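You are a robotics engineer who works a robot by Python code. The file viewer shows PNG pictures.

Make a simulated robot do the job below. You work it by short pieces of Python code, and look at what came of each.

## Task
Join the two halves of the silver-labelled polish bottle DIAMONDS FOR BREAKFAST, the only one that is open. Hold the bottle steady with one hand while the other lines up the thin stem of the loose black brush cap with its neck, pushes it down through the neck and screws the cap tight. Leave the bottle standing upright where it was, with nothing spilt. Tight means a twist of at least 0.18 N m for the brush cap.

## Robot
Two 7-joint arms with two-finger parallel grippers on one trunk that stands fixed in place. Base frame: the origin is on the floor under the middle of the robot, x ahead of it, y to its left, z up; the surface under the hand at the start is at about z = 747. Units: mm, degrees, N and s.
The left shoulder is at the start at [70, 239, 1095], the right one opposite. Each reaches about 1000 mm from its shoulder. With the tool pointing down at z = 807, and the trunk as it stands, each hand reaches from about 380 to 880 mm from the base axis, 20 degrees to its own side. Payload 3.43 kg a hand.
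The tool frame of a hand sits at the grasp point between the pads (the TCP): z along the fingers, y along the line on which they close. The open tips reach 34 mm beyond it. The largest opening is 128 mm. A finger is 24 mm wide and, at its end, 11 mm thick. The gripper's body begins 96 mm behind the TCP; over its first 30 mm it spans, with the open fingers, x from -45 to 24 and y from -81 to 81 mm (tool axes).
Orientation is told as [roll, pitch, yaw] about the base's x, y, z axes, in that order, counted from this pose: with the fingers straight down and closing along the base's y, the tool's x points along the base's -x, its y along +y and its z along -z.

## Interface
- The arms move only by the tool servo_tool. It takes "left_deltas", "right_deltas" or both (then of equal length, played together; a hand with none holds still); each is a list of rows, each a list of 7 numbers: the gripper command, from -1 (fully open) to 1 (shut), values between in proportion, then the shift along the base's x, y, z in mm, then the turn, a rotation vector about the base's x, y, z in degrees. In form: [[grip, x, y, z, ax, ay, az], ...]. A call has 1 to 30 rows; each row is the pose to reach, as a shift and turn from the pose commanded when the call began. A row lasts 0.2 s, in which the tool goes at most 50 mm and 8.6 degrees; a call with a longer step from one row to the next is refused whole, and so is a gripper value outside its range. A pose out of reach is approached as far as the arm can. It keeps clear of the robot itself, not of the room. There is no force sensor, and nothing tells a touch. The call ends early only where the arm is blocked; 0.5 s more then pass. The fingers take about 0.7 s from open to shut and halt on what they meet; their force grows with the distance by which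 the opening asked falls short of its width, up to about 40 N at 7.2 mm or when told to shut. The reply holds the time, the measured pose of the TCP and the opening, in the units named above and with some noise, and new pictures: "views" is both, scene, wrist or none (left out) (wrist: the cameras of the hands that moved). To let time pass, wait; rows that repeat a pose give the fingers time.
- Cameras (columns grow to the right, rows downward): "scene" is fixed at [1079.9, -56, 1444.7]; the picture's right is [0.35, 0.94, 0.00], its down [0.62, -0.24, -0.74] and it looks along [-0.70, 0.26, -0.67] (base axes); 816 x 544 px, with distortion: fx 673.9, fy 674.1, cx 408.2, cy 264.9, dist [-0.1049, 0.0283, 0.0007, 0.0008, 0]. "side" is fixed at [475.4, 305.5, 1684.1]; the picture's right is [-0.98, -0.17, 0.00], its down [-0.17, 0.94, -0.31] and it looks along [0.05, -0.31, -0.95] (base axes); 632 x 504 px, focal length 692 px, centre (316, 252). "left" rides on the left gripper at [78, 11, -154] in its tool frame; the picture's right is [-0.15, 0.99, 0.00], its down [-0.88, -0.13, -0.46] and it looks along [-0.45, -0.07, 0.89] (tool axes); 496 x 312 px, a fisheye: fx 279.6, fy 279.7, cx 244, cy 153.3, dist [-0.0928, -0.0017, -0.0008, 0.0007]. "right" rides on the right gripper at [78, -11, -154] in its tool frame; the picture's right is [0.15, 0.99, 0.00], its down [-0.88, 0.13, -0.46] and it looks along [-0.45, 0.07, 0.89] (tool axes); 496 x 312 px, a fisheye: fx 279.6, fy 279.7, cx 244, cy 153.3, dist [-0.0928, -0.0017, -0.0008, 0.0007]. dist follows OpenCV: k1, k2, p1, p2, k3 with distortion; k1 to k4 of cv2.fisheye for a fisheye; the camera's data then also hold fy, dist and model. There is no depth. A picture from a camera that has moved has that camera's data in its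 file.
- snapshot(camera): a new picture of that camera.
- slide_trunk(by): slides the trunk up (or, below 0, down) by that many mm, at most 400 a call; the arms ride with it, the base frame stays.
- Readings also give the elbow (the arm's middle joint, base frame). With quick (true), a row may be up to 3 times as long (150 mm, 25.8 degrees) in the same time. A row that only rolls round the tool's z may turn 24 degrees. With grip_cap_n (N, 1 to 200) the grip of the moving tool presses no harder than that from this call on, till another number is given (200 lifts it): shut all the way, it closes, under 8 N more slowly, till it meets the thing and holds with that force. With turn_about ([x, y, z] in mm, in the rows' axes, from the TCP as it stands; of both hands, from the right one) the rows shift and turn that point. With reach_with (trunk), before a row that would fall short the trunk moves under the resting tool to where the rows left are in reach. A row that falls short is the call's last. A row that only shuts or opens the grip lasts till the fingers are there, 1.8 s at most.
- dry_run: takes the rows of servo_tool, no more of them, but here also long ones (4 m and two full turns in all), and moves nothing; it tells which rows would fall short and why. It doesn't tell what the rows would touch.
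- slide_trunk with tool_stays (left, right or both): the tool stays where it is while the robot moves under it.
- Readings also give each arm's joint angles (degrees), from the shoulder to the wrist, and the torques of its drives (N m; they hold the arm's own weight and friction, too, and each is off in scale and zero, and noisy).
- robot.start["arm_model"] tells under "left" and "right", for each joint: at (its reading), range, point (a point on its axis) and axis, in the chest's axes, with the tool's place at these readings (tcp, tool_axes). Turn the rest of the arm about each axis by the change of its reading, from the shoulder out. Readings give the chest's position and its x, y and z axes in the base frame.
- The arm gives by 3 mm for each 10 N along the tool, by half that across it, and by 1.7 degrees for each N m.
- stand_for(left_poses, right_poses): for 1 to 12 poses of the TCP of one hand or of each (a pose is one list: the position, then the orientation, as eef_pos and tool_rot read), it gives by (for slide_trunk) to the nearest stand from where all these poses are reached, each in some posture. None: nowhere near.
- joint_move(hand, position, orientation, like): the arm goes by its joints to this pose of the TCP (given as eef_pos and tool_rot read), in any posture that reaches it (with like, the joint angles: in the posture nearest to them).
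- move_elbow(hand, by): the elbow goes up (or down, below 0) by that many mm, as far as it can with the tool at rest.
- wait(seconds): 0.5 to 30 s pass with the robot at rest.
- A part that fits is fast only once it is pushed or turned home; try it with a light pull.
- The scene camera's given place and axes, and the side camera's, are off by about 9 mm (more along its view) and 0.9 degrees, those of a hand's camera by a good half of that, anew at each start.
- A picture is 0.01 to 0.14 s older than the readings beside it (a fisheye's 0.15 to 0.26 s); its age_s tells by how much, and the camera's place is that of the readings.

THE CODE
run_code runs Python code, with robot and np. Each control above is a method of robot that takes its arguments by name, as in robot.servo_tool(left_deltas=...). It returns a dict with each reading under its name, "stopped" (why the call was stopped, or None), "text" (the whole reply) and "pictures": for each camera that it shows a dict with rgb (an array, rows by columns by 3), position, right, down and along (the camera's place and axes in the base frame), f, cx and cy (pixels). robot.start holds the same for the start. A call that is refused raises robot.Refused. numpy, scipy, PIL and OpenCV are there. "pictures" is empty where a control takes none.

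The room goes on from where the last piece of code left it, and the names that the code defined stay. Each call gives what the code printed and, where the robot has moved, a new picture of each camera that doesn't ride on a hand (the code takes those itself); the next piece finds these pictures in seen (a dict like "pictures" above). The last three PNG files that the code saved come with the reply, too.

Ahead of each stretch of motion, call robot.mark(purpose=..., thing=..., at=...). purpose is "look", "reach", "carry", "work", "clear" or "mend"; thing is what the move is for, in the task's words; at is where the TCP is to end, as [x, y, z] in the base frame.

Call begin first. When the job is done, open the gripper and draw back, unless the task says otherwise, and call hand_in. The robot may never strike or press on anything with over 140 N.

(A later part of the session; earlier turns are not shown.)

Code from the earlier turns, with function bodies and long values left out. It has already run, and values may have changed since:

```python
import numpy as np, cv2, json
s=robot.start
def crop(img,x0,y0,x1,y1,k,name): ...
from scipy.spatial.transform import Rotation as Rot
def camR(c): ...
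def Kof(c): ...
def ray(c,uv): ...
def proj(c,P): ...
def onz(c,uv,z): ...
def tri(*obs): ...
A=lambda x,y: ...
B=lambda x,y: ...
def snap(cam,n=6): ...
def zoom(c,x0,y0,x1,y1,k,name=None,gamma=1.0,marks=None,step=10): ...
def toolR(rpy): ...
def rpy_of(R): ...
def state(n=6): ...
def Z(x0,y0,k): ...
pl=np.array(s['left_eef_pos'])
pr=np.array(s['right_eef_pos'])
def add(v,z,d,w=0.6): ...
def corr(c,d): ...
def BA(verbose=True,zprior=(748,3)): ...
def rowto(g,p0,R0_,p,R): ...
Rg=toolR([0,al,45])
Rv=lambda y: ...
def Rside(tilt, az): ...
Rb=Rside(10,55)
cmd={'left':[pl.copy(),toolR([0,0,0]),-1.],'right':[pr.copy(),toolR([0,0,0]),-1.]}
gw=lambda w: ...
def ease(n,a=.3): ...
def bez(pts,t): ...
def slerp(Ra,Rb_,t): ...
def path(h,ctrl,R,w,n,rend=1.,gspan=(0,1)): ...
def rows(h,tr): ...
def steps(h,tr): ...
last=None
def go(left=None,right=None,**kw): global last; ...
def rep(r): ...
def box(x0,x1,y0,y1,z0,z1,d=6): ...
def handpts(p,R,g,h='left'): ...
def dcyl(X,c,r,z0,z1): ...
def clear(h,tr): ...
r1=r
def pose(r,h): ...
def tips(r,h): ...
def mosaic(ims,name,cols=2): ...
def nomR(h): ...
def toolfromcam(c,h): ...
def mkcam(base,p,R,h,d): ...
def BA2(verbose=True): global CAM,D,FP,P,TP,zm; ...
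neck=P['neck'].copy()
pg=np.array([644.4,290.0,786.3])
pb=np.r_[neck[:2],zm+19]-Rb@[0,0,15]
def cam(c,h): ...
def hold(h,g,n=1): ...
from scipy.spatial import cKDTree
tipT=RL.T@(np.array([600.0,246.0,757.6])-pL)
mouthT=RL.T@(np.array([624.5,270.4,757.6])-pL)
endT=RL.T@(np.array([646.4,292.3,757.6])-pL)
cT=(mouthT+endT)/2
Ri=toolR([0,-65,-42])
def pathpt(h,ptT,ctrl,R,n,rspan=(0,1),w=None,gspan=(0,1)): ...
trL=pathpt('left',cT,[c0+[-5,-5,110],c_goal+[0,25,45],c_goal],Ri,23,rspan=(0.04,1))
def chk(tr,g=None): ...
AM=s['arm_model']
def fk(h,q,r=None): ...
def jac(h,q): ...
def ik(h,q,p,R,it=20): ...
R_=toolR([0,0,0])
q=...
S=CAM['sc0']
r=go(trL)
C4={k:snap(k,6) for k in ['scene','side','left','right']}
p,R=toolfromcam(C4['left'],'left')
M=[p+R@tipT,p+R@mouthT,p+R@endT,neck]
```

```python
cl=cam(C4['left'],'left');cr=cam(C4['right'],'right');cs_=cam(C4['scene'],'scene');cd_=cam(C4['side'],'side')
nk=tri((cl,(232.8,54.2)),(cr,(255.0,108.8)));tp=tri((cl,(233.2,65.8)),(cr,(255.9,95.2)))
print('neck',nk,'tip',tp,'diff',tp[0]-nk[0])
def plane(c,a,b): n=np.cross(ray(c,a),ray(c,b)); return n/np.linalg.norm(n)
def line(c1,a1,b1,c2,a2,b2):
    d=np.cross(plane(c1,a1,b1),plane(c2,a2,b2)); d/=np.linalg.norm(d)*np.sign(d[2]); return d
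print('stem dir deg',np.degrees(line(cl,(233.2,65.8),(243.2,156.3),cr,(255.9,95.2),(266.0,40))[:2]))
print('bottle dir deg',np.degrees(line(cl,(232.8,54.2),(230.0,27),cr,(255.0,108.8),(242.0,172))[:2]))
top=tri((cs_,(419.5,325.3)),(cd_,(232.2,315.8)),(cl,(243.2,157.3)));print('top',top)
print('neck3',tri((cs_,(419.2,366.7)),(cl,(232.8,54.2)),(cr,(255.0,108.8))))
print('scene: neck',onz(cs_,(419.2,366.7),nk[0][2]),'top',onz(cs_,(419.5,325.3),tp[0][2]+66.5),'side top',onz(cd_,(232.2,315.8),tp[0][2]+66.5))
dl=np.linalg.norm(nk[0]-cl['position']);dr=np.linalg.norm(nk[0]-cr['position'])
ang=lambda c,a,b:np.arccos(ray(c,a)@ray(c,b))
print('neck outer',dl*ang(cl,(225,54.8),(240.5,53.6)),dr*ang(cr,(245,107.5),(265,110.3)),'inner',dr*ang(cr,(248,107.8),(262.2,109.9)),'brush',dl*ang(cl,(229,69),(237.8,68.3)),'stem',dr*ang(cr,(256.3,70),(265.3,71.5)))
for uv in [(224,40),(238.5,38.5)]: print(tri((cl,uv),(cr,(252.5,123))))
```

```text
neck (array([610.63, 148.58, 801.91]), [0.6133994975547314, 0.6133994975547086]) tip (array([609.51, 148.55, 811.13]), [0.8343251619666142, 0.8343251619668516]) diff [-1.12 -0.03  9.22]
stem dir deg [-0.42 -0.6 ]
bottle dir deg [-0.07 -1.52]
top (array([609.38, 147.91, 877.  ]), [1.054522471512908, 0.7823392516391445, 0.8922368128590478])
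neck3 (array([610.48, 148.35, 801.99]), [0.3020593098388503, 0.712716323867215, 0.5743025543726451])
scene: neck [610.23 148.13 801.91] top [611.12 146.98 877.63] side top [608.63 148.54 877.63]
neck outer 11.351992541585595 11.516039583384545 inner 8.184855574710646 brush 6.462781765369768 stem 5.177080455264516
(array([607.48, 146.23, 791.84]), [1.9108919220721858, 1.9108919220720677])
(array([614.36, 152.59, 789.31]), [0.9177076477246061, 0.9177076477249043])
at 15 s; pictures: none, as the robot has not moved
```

```python
p0=cmd['left'][0]
trL=path('left',[p0+[1.1,0,-2],p0+[1.1,0,-7]],Ri,None,3)
robot.mark(purpose='carry',thing='brush cap stem to the bottle neck',at=[float(v) for v in trL[-1][0]])
r=go(trL)
C5={k:snap(k,6) for k in ['left','right']}; r5=r
for h in('left','right'): print(h,toolfromcam(C5[h],h)[0])
mosaic([zoom(C5['left'],205,35,265,125,10,gamma=.6),zoom(C5['right'],225,45,285,135,10,gamma=.6)],'a.png')
```

```text
t 15.8 stopped None
left [588.7 165.6 866.3] [-0.2, -64.8, -41.5] w 16.4 err [-2.43 -1.25  3.26] [0.07 0.21 0.32] 
   q [62.4, 62.7, -80.1, 131.1, 24.9, -33.4, 52.5] tau [15.51, 5.99, 9.6, 2.46, -0.55, 0.69, 0.0] elb [271.9, 604.4, 997.3]
right [601.1 136.  772.3] [-0.5, 79.7, -125.8] w 28.3 err [-1.75 -0.49  2.41] [-0.19  0.25 -0.31] 
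   q [24.7, 12.8, -48.4, 106.1, -151.7, 31.7, 0.3] tau [19.22, -2.07, 6.99, 8.7, -0.18, -1.21, -0.13] elb [264.9, -308.6, 718.8]
left [589.44 166.03 866.04]
right [601.07 136.36 771.54]
at 16 s; pictures: scene, side, a.png
```

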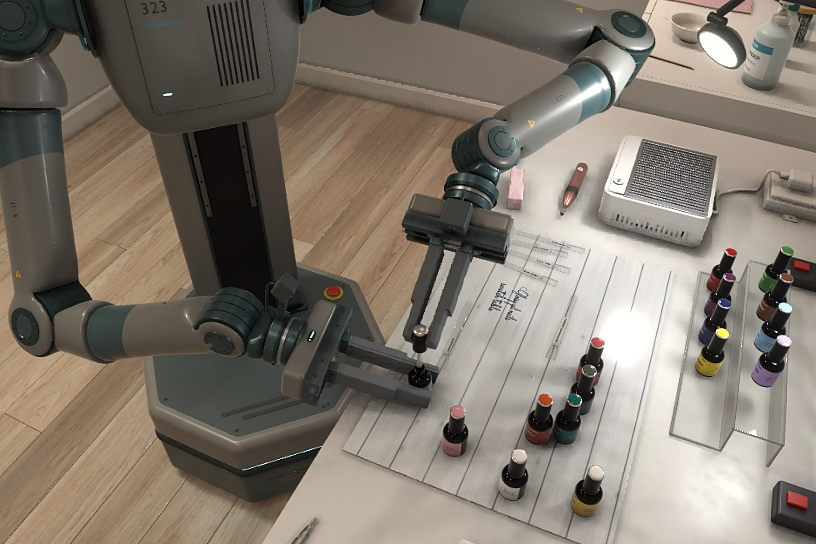

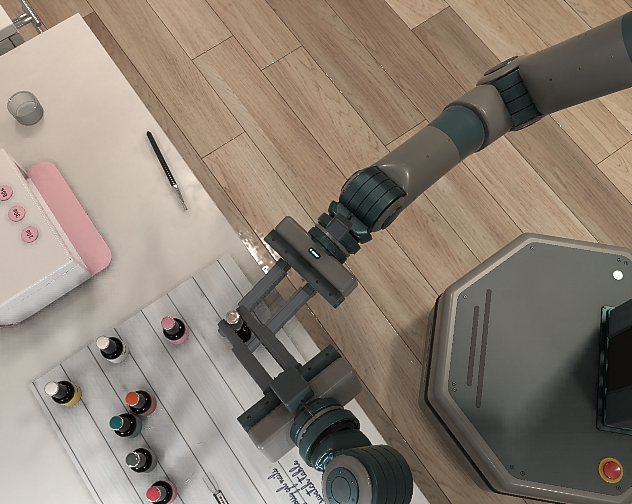

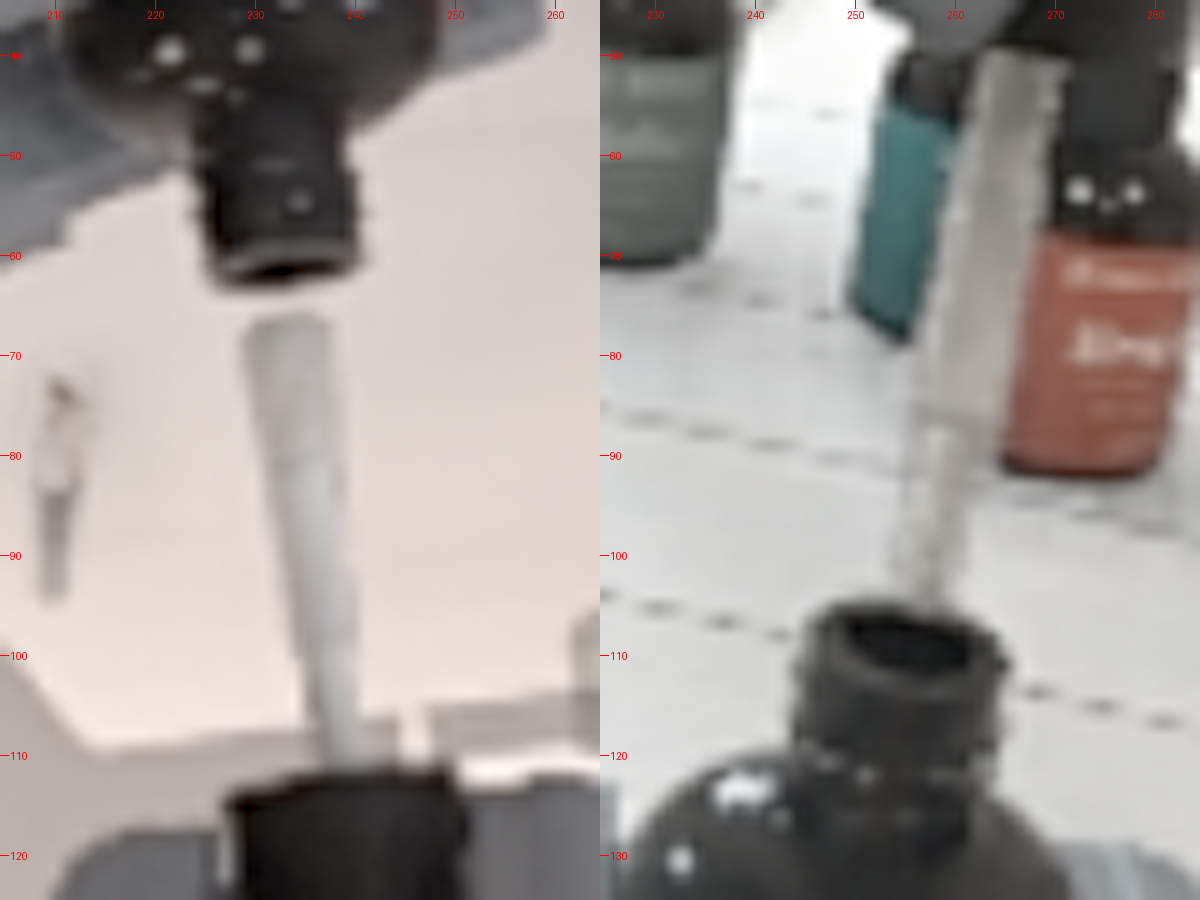

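```python
cl=cam(C5['left'],'left');cr=cam(C5['right'],'right')
nk=tri((cl,(233.1,61.2)),(cr,(255.0,108.8)));tp=tri((cl,(233.2,65.8)),(cr,(256.6,105.2)))
d=nk[0]-tp[0]; print(nk,tp,d)
d=np.r_[np.clip(d[:2],-1,1),0]
p0=cmd['left'][0]
trL=[(p0+d+[0,0,-z],Ri,1) for z in(1,3,6,10,14,17,19)]
robot.mark(purpose='work',thing='brush cap stem down through the neck',at=[float(v) for v in trL[-1][0]])
r=go(trL)
C6={k:snap(k,6) for k in ['left','right']}; r6=r
for h in('left','right'): print(h,toolfromcam(C6[h],h)[0])
mosaic([zoom(C6['left'],205,50,270,165,9,gamma=.6),zoom(C6['right'],225,25,300,140,9,gamma=.6)],'a.png')
```

```text
(array([610.12, 148.39, 801.4 ]), [0.021183276851277893, 0.02118327685137127]) (array([610.24, 147.6 , 804.47]), [0.28941941577267233, 0.28941941577240743]) [-0.12  0.79 -3.08]
t 17.5 stopped None
left [589.8 166.6 846.1] [0.0, -64.8, -41.7] w 16.4 err [-1.21 -1.04  2.06] [0.13 0.15 0.3 ] 
   q [59.2, 62.4, -79.6, 129.9, 21.8, -32.1, 53.0] tau [15.83, 6.38, 9.85, 2.75, -0.51, 0.63, 0.05] elb [269.3, 609.5, 986.2]
right [601.  136.  772.3] [-0.5, 79.7, -125.7] w 28.3 err [-1.85 -0.49  2.41] [-0.19  0.25 -0.21] 
   q [24.7, 12.8, -48.4, 106.1, -151.7, 31.7, 0.3] tau [18.31, -1.31, 7.1, 8.58, -0.04, -1.22, -0.01] elb [264.9, -308.6, 718.8]
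left [588.51 167.19 844.78]
right [601.07 136.37 771.65]
at 18 s; pictures: scene, side, a.png
```

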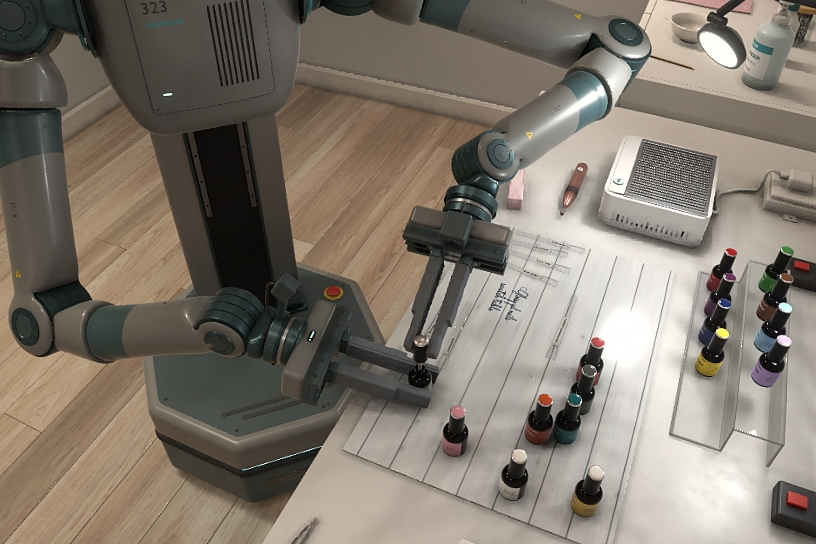

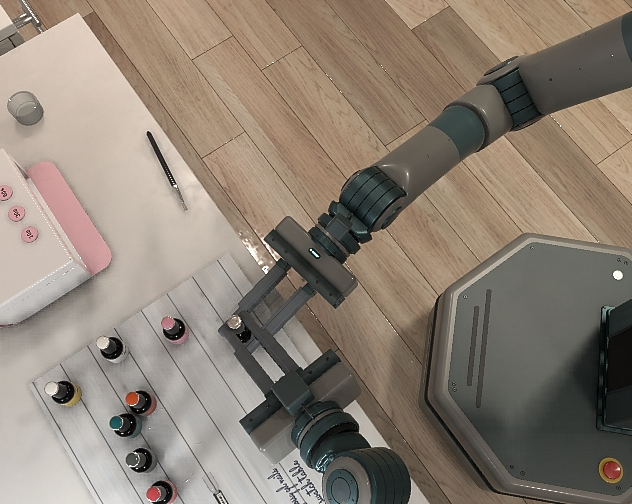

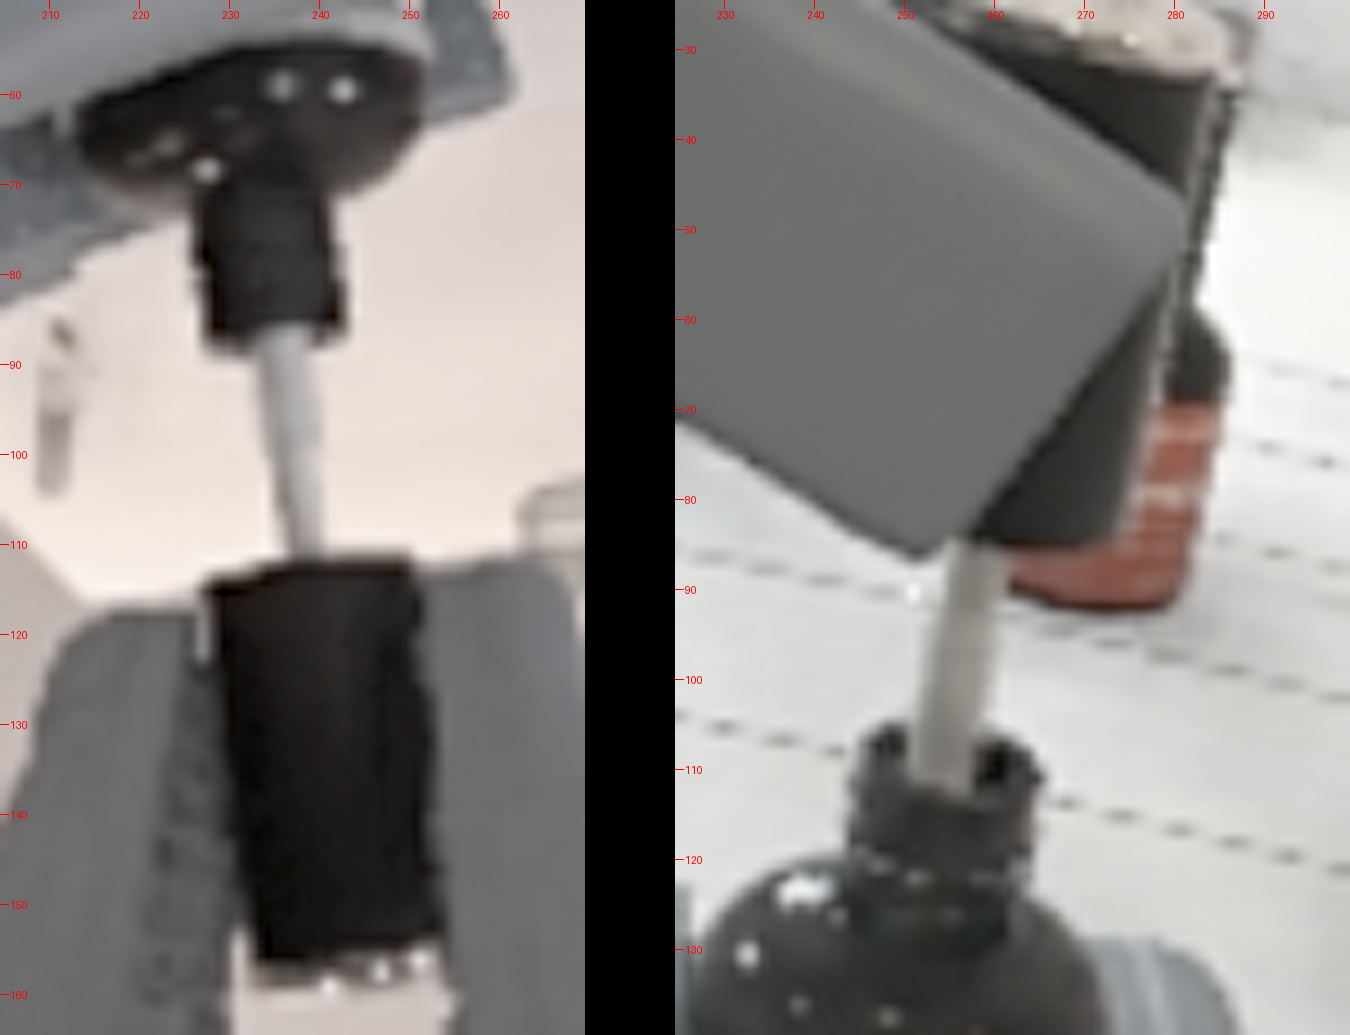

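```python
p0=cmd['left'][0]
trL=[(p0+[0,0,-z],Ri,1) for z in(3,8,13,17,20,22.5,24)]
robot.mark(purpose='work',thing='brush cap stem down through the neck',at=[float(v) for v in trL[-1][0]])
r=go(trL)
C7={k:snap(k,6) for k in ['left','right']}; r7=r
for h in('left','right'): print(h,toolfromcam(C7[h],h)[0])
mosaic([zoom(C7['left'],205,65,275,165,9,gamma=.5),zoom(C7['right'],220,55,295,155,9,gamma=.5)],'a.png')
```

```text
t 19.3 stopped None
left [590.4 167.  822.7] [-0.1, -64.8, -41.7] w 16.4 err [-0.61 -0.64  2.66] [0.1  0.18 0.21] 
   q [55.6, 61.5, -78.8, 128.0, 18.3, -30.6, 53.5] tau [15.87, 7.47, 9.64, 2.81, -0.57, 0.52, 0.02] elb [263.1, 601.9, 969.9]
right [601.1 136.  772.3] [-0.5, 79.7, -125.7] w 28.3 err [-1.75 -0.49  2.41] [-0.19  0.25 -0.21] 
   q [24.7, 12.8, -48.4, 106.1, -151.7, 31.7, 0.3] tau [19.37, -1.38, 7.16, 9.81, 0.06, -1.24, -0.03] elb [267.3, -310.6, 719.9]
left [589.08 165.55 822.06]
right [601.28 136.41 771.97]
at 20 s; pictures: scene, side, a.png
```

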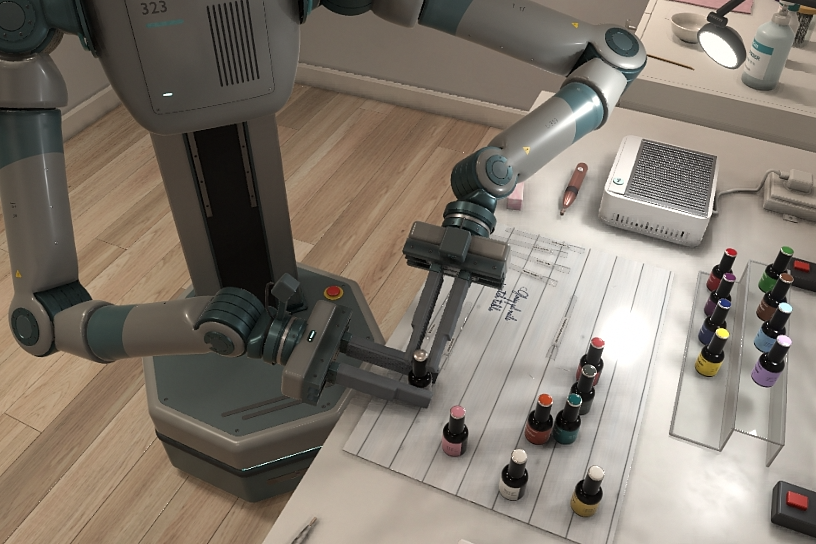

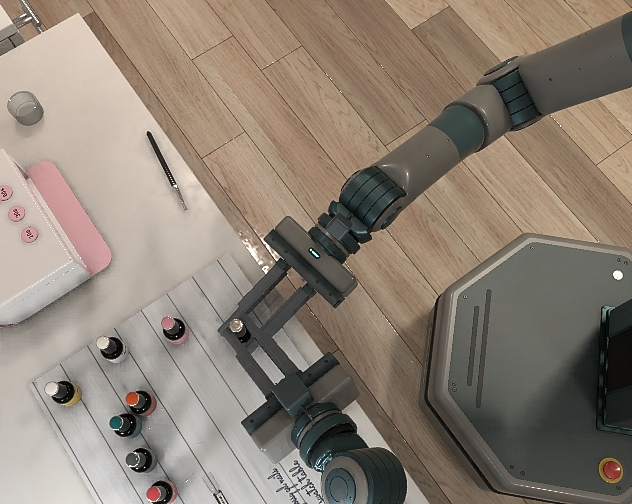

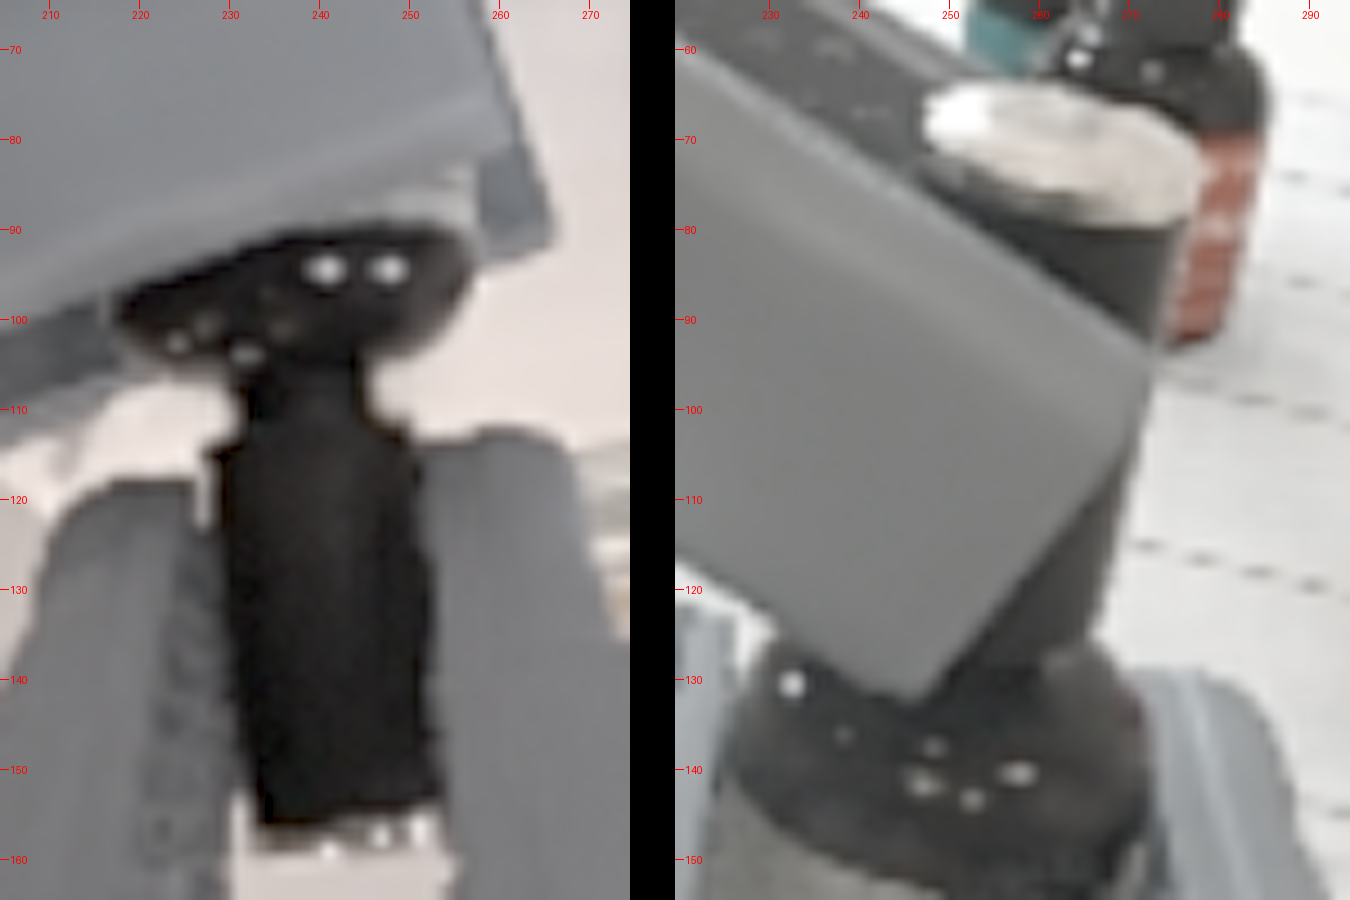

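```python
p0=cmd['left'][0]
trL=[(p0+[0,0,-z],Ri,1) for z in(1.3,2.6,3.6)]
r=go(trL)
C8={k:snap(k,6) for k in ['left','right']}; r8=r
for h in('left','right'): print(h,toolfromcam(C8[h],h)[0])
mosaic([zoom(C8['left'],205,65,275,165,9,gamma=.5),zoom(C8['right'],220,55,295,155,9,gamma=.5)],'a.png')
def shift(a,b,x0,y0,x1,y1):
    A_=cv2.cvtColor(a['rgbf'],cv2.COLOR_RGB2GRAY);B_=cv2.cvtColor(b['rgbf'],cv2.COLOR_RGB2GRAY)
    m=12; t=A_[y0:y1,x0:x1]; res=cv2.matchTemplate(B_[y0-m:y1+m,x0-m:x1+m],t,cv2.TM_CCOEFF_NORMED); j,i=np.unravel_index(res.argmax(),res.shape)
    f=lambda l,c,r_:(l-r_)/(2*(l-2*c+r_))
    try: return np.array([i-m+f(*res[j,i-1:i+2]),j-m+f(*res[j-1:j+2,i]),res.max()])
    except Exception: return np.array([i-m,j-m,res.max()])
print('bottle in left',shift(C7['left'],C8['left'],225,84,260,100),'cap in left',shift(C7['left'],C8['left'],232,148,253,165),'cap in right',shift(C7['right'],C8['right'],255,70,274,88),'bottle in right',shift(C7['right'],C8['right'],228,142,268,185),'bg right',shift(C7['right'],C8['right'],295,60,355,150))
```

```text
t 20.9 stopped None
left [589.2 166.5 819.7] [-0.1, -65.1, -41.7] w 16.4 err [-1.81 -1.14  3.26] [-0.1  -0.05  0.21] 
   q [55.0, 61.5, -78.6, 127.9, 17.7, -30.2, 53.7] tau [14.08, 7.91, 8.2, 2.91, -0.21, 0.33, 0.05] elb [262.9, 601.0, 968.8]
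right [601.9 135.5 770.4] [1.0, 79.6, -124.2] w 28.3 err [-0.95 -0.99  0.51] [-0.43  0.08 -0.18] 
   q [24.6, 12.8, -48.4, 106.0, -151.9, 31.6, 0.2] tau [19.49, -2.48, 6.8, 10.77, 0.33, -1.71, 0.0] elb [264.8, -311.2, 719.9]
left [589.29 166.11 820.45]
right [600.81 135.13 770.82]
bottle in left [0.02 0.04 1.  ] cap in left [-0.03 -0.02  1.  ] cap in right [-0.24  0.08  1.  ] bottle in right [-0.01  0.    1.  ] bg right [ 0.22 -1.22  0.99]
at 21 s; pictures: scene, side, a.png
```

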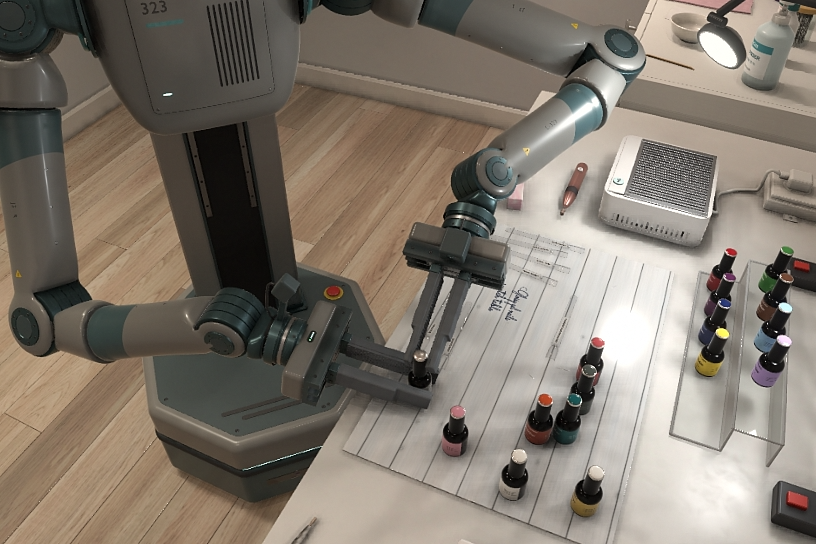

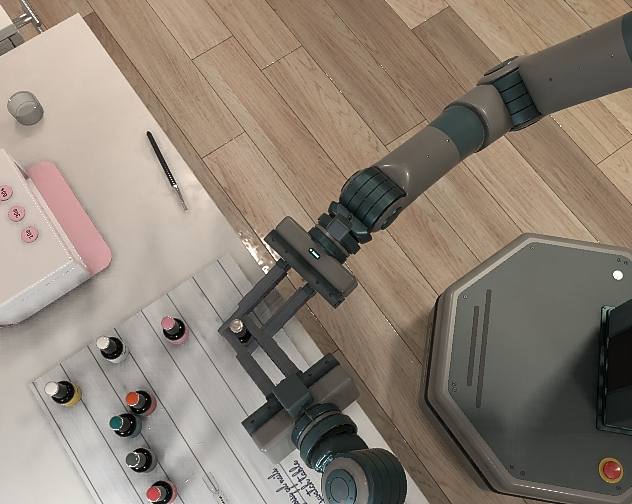

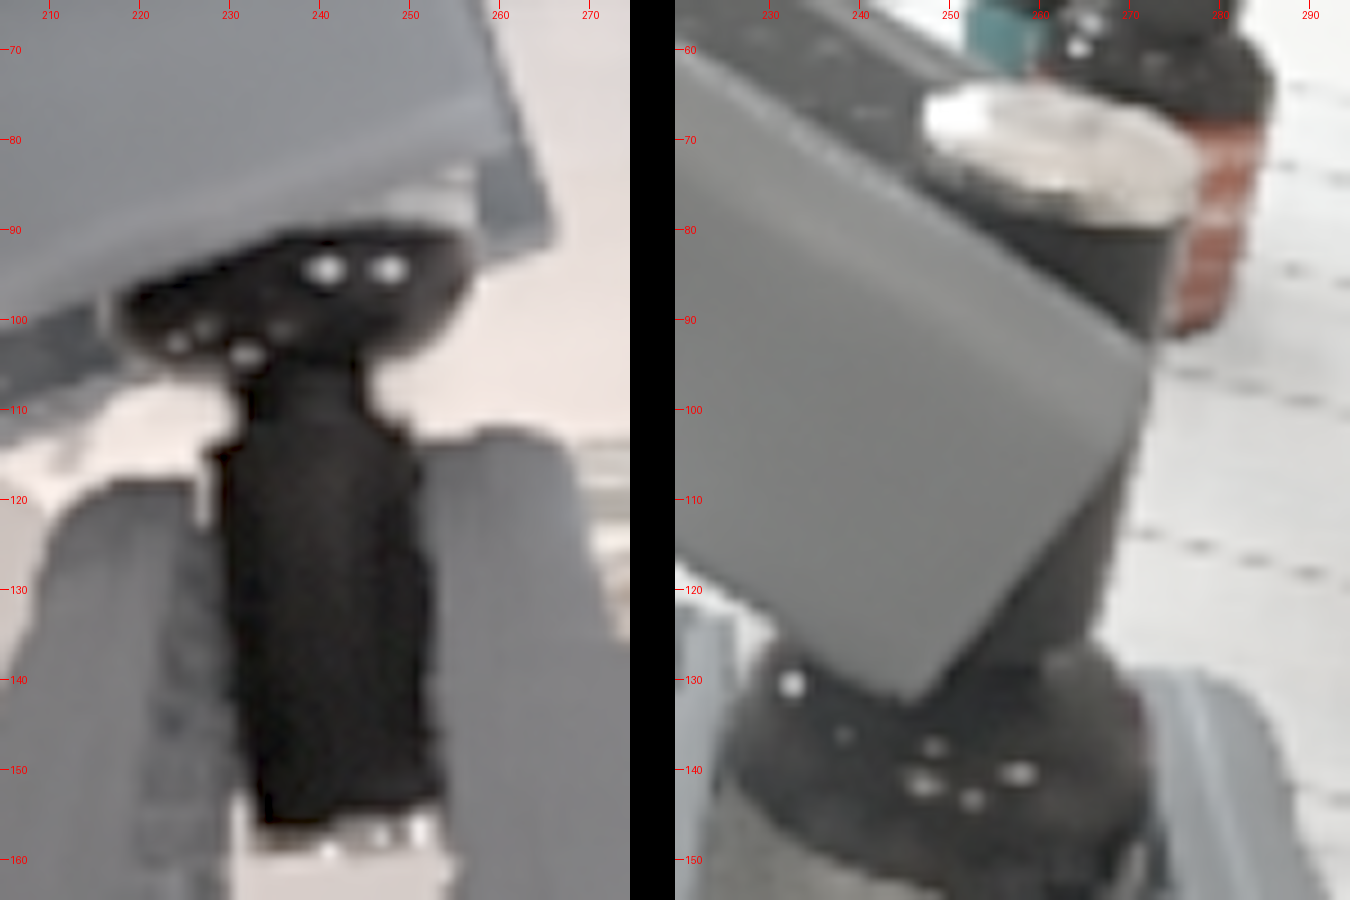

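```python
XR=cKDTree(handpts(cmd['right'][0]+[-1,-.5,.5],cmd['right'][1],gw(28),'right'))
axis=np.array([610.3,148.0])
sm=lambda u:(lambda v:v*v*(3-2*v))(np.clip(u,0,1))
def trap(u,a=.25):
    u=np.clip(u,0,1); v=1/(1-a)
    return v*u*u/(2*a) if u<a else (1-v*(1-u)**2/(2*a) if u>1-a else v*(u-a/2))
def regrip(yaw1,n1=10,i2=7,n2=14,w=32):
    p0,Ra,_=cmd['left']; c0=p0+Ra@cT; c1=np.r_[axis,809.7]-[-1.3,-.4,1.6]; out=[]
    n=i2+n2
    for i in range(1,n+1):
        a=trap(i/n1,.2); b=trap((i-i2)/n2,.25)
        R=toolR([0,-65*(1-a),-42+(yaw1+42)*b]); pt=cT*(1-a)+np.array([0,0,26.3])*a
        out.append((c0+(c1-c0)*a-R@pt,R,gw(w)))
    return out
trL=regrip(130,n1=10,i2=9,n2=11)
print(cmd['left'][0]+cmd['left'][1]@cT)
q=np.array(last['left_joint angles']);pp=cmd['left']
for (p,R,g),cl_ in zip(trL,clear('left',trL)):
    q=ik('left',q,p,R)
    print(p.round(0),rpy_of(R).round(0),'step',np.linalg.norm(p-pp[0]).round(0),np.degrees(Rot.from_matrix(R@pp[1].T).magnitude()).round(1),cl_.round(0),XR.query(handpts(p+[-1,-.5,1.6],R,g))[0].min().round(0),q.round(0),fk('left',q)[2][3].round(0)); pp=(p,R)
print(last['text'])
```

```text
[612.4  148.66 804.41]
[591. 167. 818.] [  0. -63. -42.] step 1.0 2.0 [40. 52.  4.] 10.0 [ 58.  61. -81. 127.  22. -31.  52.] [270. 599. 975.]
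[593. 166. 821.] [  0. -57. -42.] step 4.0 6.1 [43. 51.  5.] 10.0 [ 66.  60. -86. 127.  32. -36.  47.] [290. 594. 998.]
[595. 164. 824.] [  0. -49. -42.] step 5.0 8.1 [43. 49.  5.] 10.0 [ 74.  58. -91. 126.  44. -43.  42.] [ 316.  583. 1025.]
[597. 162. 828.] [  0. -41. -42.] step 5.0 8.1 [44. 48.  6.] 10.0 [ 80.  54. -93. 124.  55. -50.  38.] [ 341.  568. 1048.]
[600. 159. 830.] [  0. -32. -42.] step 4.0 8.1 [46. 47.  8.] 11.0 [ 85.  51. -95. 121.  65. -56.  35.] [ 365.  549. 1068.]
[603. 156. 832.] [  0. -24. -42.] step 4.0 8.1 [47. 46.  8.] 12.0 [ 89.  46. -96. 117.  73. -63.  32.] [ 388.  526. 1085.]
[606. 154. 833.] [  0. -16. -42.] step 4.0 8.1 [48. 45.  8.] 13.0 [ 91.  42. -97. 111.  81. -69.  30.] [ 410.  500. 1099.]
[609. 151. 834.] [  0.  -8. -42.] step 4.0 8.1 [49. 45.  8.] 14.0 [ 93.  37. -99. 106.  87. -76.  27.] [ 430.  471. 1110.]
[611. 149. 834.] [ -0.  -2. -42.] step 3.0 6.1 [51. 45.  8.] 15.0 [  94.   34. -100.  101.   91.  -80.   25.] [ 444.  448. 1115.]
[612. 148. 834.] [  0.   0. -38.] step 1.0 4.3 [51. 46.  8.] 15.0 [  94.   32. -100.   99.   92.  -82.   28.] [ 448.  440. 1117.]
[612. 148. 834.] [  0.   0. -27.] step 0.0 11.4 [51. 49.  8.] 15.0 [  94.   32. -100.   99.   92.  -82.   39.] [ 448.  440. 1117.]
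[612. 148. 834.] [ 0.  0. -8.] step 0.0 18.7 [51. 57.  8.] 16.0 [  94.   32. -100.   99.   92.  -82.   58.] [ 448.  440. 1118.]
[612. 148. 834.] [ 0.  0. 13.] step 0.0 20.8 [51. 60.  9.] 15.0 [  95.   32. -101.   99.   93.  -81.   79.] [ 448.  440. 1120.]
[612. 148. 834.] [ 0.  0. 34.] step 0.0 20.8 [51. 52.  9.] 16.0 [  95.   32. -101.   99.   93.  -81.  100.] [ 448.  440. 1121.]
[612. 148. 834.] [ 0.  0. 54.] step 0.0 20.8 [51. 45.  8.] 18.0 [  95.   32. -101.   99.   93.  -81.  121.] [ 448.  440. 1122.]
[612. 148. 834.] [ 0.  0. 75.] step 0.0 20.8 [51. 43.  8.] 16.0 [  95.   32. -102.   99.   93.  -81.  142.] [ 448.  439. 1124.]
[612. 148. 834.] [ 0.  0. 96.] step 0.0 20.8 [51. 45.  8.] 15.0 [  95.   32. -102.   99.   93.  -80.  162.] [ 448.  439. 1125.]
[612. 148. 834.] [  0.   0. 115.] step 0.0 18.7 [51. 43.  8.] 16.0 [  96.   32. -102.   99.   93.  -80.  181.] [ 448.  439. 1126.]
[612. 148. 834.] [  0.   0. 126.] step 0.0 11.4 [51. 43.  8.] 16.0 [  96.   32. -103.   99.   94.  -80.  192.] [ 448.  439. 1127.]
[612. 148. 834.] [  0.   0. 130.] step 0.0 3.8 [51. 44.  8.] 16.0 [  96.   32. -103.   99.   94.  -80.  196.] [ 448.  439. 1128.]
clock: 20.9
left_eef_pos: [589.2, 166.5, 819.7]
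left_tool_rot: [-0.1, -65.1, -41.7]
left_width: 16.4
left_joint angles: [55.0, 61.5, -78.6, 127.9, 17.7, -30.2, 53.7]
left_joint torques: [14.08, 7.91, 8.2, 2.91, -0.21, 0.33, 0.05]
left_elbow: [262.9, 601.0, 968.8]
right_eef_pos: [601.9, 135.5, 770.4]
right_tool_rot: [1.0, 79.6, -124.2]
right_width: 28.3
right_joint angles: [24.6, 12.8, -48.4, 106.0, -151.9, 31.6, 0.2]
right_joint torques: [19.49, -2.48, 6.8, 10.77, 0.33, -1.71, 0.0]
right_elbow: [264.8, -311.2, 719.9]
left joints allow a turn about the tool's z of: [300.0, -210.0]
trunk travel left (down, up): [-575.0, 365.0]
chest position: [3.7, 0.7, 1094.6]
chest axes: [[1.0, 0.0, -0.0032], [0.0, 1.0, -0.0012], [0.0032, 0.0012, 1.0]]
at 21 s; pictures: none, as the robot has not moved
```

```python
p0,Ra,_=cmd['left']; c0=p0+Ra@cT; c1=np.r_[axis,809.0]-[-1.6,-.5,2.0]
A_=[trap(i/10,.2) for i in range(1,11)]+[1]*8
Y_=[-42]*8+[-38,-30,-15,5,26,47,67,84,94,98]
trL=[(p0,Ra,gw(32))]
for a,y in zip(A_,Y_):
    R=toolR([0,-65*(1-a),y]); pt=cT*(1-a)+np.array([0,0,26.3])*a
    trL.append((c0+(c1-c0)*a-R@pt,R,gw(32)))
trR=[(cmd['right'][0]-[0,0,min(1.5,.75*i)],cmd['right'][1],1) for i in range(len(trL))]
print(robot.dry_run(left_deltas=rows('left',trL),right_deltas=rows('right',trR))['text'])
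robot.mark(purpose='reach',thing='black brush cap, from above for screwing',at=[float(v) for v in trL[-1][0]])
r=go(trL,trR)
C9={k:snap(k,6) for k in ['left','right','scene']}; r9=r
for h in('left','right'): print(h,toolfromcam(C9[h],h)[0])
mosaic([zoom(C9['left'],185,85,305,205,6,gamma=.6),zoom(C9['right'],200,40,320,160,6,gamma=.6)],'a.png')
```

```text
every row is in reach
t 25.4 stopped None
left [610.1 147.1 835.2] [0.4, 0.1, 98.3] w 32.1 err [-1.8 -1.4  1.9] [-0.16  0.38  0.3 ] 
   q [93.4, 32.5, -98.1, 100.0, 91.9, -83.2, 165.3] tau [25.8, -0.14, 10.23, -0.48, 0.03, 0.0, 0.03] elb [447.7, 445.8, 1110.3]
right [601.5 135.6 770.2] [-0.3, 79.8, -125.5] w 28.0 err [-1.35 -0.89  1.81] [-0.13  0.16 -0.2 ] 
   q [24.6, 12.8, -48.4, 106.1, -151.9, 31.5, 0.3] tau [15.67, -0.23, 6.58, 6.84, -0.09, -0.24, -0.05] elb [265.9, -307.5, 718.6]
left [609.43 146.91 834.53]
right [600.19 135.24 770.01]
at 25 s; pictures: scene, side, a.png
```

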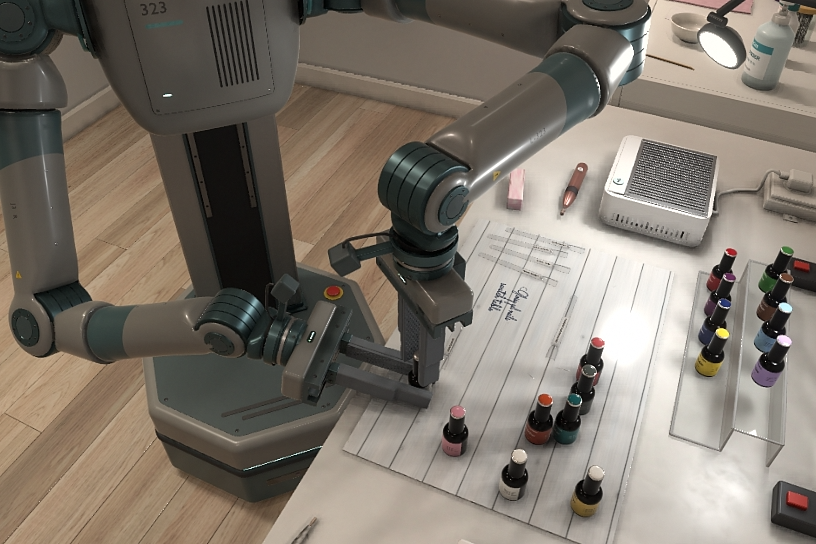

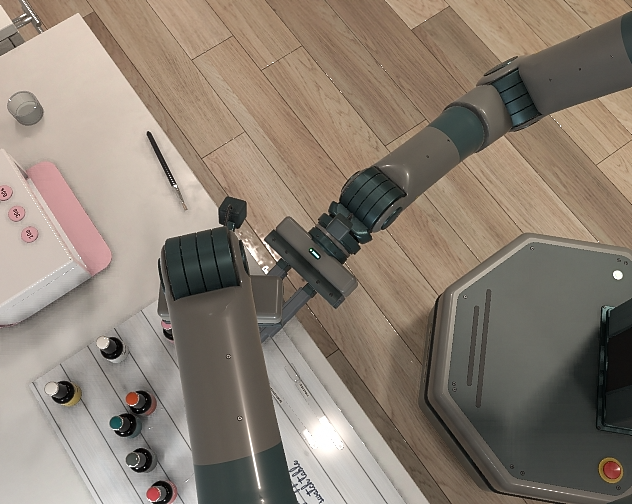

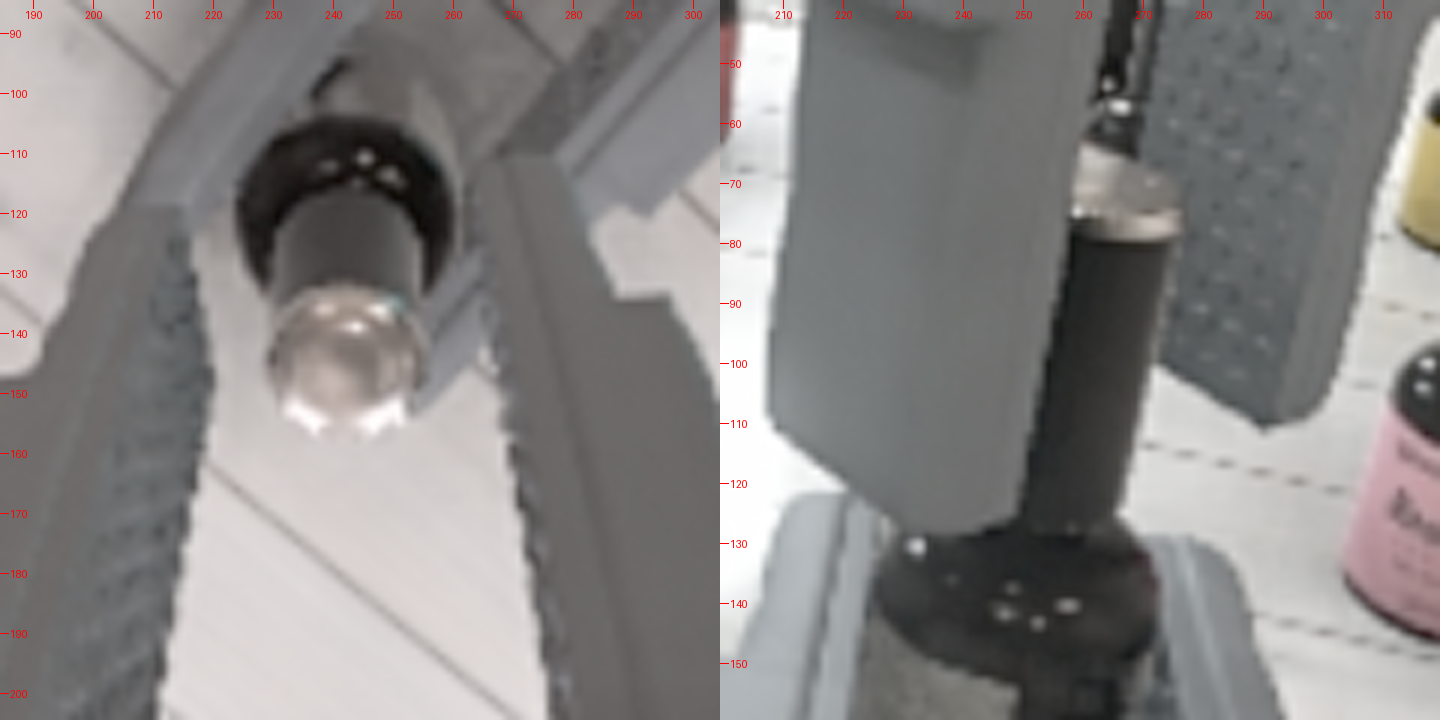

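```python
cl=cam(C9['left'],'left');cr=cam(C9['right'],'right')
top=tri((cl,(242.4,144.8)),(cr,(261.8,70.8))); print(top)
p,R=toolfromcam(C9['left'],'left'); print('top in tool',R.T@(top[0]-p),'base diff',top[0]-p,rpy_of(R))
print('cap in right',shift(C8['right'],C9['right'],260,72,275,88),'bottle',shift(C8['right'],C9['right'],228,135,268,185))
th=np.linspace(0,2*np.pi,24,endpoint=False)
def circ(c,r): return np.c_[c[0]+r*np.cos(th),c[1]+r*np.sin(th),np.full(len(th),c[2])]
Tt=np.array([p+R@[x*FP[0],y*(r9['left_width']/2+FP[1]),FP[2]] for x in(1,-1) for y in(1,-1)])
M=np.vstack([circ(top[0],8),circ(top[0]-[0,0,31],8),Tt])
mosaic([zoom(C9['left'],205,95,285,175,9,gamma=.6,marks=proj(cl,M)),zoom(C9['right'],200,50,310,140,7,gamma=.6,marks=proj(cr,M))],'a.png')
print(r9['text'])
```

```text
(array([608.34, 147.  , 823.97]), [0.3129104940315628, 0.31291049403170235])
top in tool [-0.26  1.02 10.56] base diff [ -1.09   0.09 -10.56] [ 0.26  0.09 98.26]
cap in right [-2.01  0.12  0.92] bottle [-0.07  0.02  0.99]
clock: 25.4
left_eef_pos: [610.1, 147.1, 835.2]
left_tool_rot: [0.4, 0.1, 98.3]
left_width: 32.1
left_joint angles: [93.4, 32.5, -98.1, 100.0, 91.9, -83.2, 165.3]
left_joint torques: [25.8, -0.14, 10.23, -0.48, 0.03, 0.0, 0.03]
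left_elbow: [447.7, 445.8, 1110.3]
right_eef_pos: [601.5, 135.6, 770.2]
right_tool_rot: [-0.3, 79.8, -125.5]
right_width: 28.0
right_joint angles: [24.6, 12.8, -48.4, 106.1, -151.9, 31.5, 0.3]
right_joint torques: [15.67, -0.23, 6.58, 6.84, -0.09, -0.24, -0.05]
right_elbow: [265.9, -307.5, 718.6]
left joints allow a turn about the tool's z of: [330.0, 0.0]
right joints allow a turn about the tool's z of: [80.0, -190.0]
trunk travel left (down, up): [-575.0, 365.0]
chest position: [3.6, 1.1, 1094.7]
chest axes: [[1.0, 0.0, -0.0037], [0.0, 1.0, -0.0006], [0.0037, 0.0006, 1.0]]
at 25 s; pictures: a.png
```

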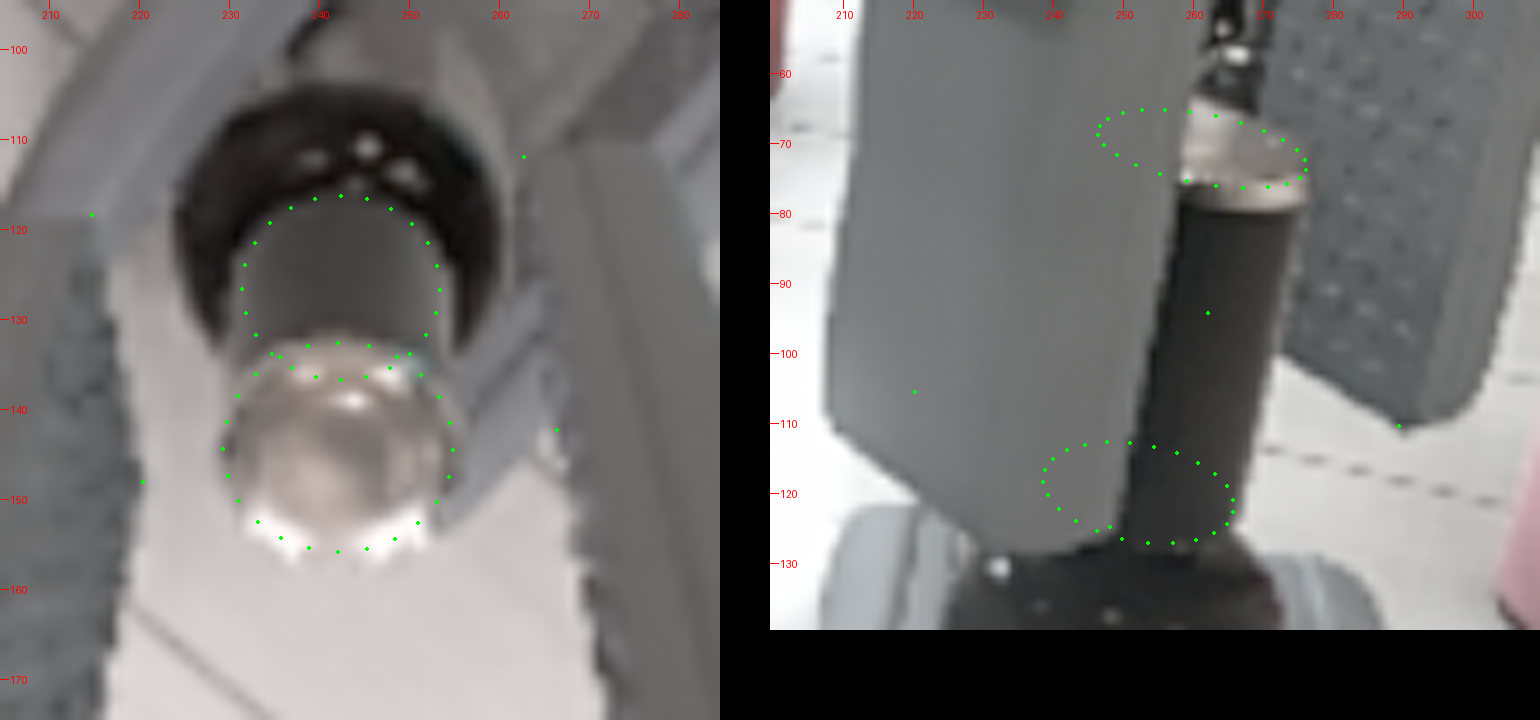

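```python
p0,Ra,_=cmd['left']; p1=p0+[-.9,.1,0]
robot.mark(purpose='work',thing='screw the black brush cap tight',at=[float(v) for v in p1-[0,0,3]])
r=go([(p1,Ra,gw(32)),(p1,Ra,1),(p1-[0,0,1],Ra,1)],grip_cap_n=24)
C10={k:snap(k,6) for k in ['left','right']}; r10=r
yawL=98
def screw(dy,feed,n):
    global yawL
    p0=cmd['left'][0]; tr=[(p0-[0,0,feed*t],toolR([0,0,yawL-dy*t]),1) for t in [trap(i/n,.2) for i in range(1,n+1)]]
    r=go(tr); yawL-=dy; return r
r=screw(180,1.5,12)
C11={k:snap(k,6) for k in ['left','right']}; r11=r
mosaic([zoom(C10['left'],185,85,305,205,5,gamma=.6),zoom(C10['right'],200,40,320,160,5,gamma=.6),zoom(C11['left'],185,85,305,205,5,gamma=.6),zoom(C11['right'],200,40,320,160,5,gamma=.6)],'a.png')
```

```text
t 27.0 stopped None
left [609.  146.3 834.8] [0.1, 0.1, 98.2] w 16.3 err [-2.  -2.3  2.5] [-0.11  0.08  0.2 ] 
   q [93.4, 32.6, -98.1, 100.3, 91.6, -83.2, 165.6] tau [24.04, -0.46, 9.62, 0.33, 0.29, 0.04, -0.04] elb [447.7, 445.8, 1110.3]
right [601.4 135.6 770.2] [0.0, 79.9, -125.2] w 28.0 err [-1.45 -0.89  1.81] [-0.08  0.06 -0.2 ] 
   q [24.6, 12.8, -48.4, 106.1, -151.9, 31.4, 0.3] tau [16.28, 0.13, 6.1, 6.5, -0.13, -0.37, 0.04] elb [265.9, -307.5, 718.6]
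t 29.9 stopped None
left [609.5 147.1 834.4] [-0.2, 0.3, -82.3] w 16.3 err [-1.5 -1.5  3.6] [ 0.27  0.24 -0.3 ] 
   q [92.6, 32.6, -97.4, 100.3, 90.9, -84.0, -14.7] tau [24.31, -1.67, 10.24, 0.15, 0.34, 1.07, -0.01] elb [450.2, 444.4, 1109.1]
right [600.1 134.5 771.2] [-0.6, 79.9, -125.9] w 28.0 err [-2.75 -1.99  2.81] [-0.02  0.14 -0.31] 
   q [24.5, 12.9, -48.4, 106.0, -151.9, 31.3, 0.3] tau [16.15, -1.59, 4.39, 7.15, 0.18, -0.07, 0.12] elb [264.6, -312.6, 722.9]
at 30 s; pictures: scene, side, a.png
```

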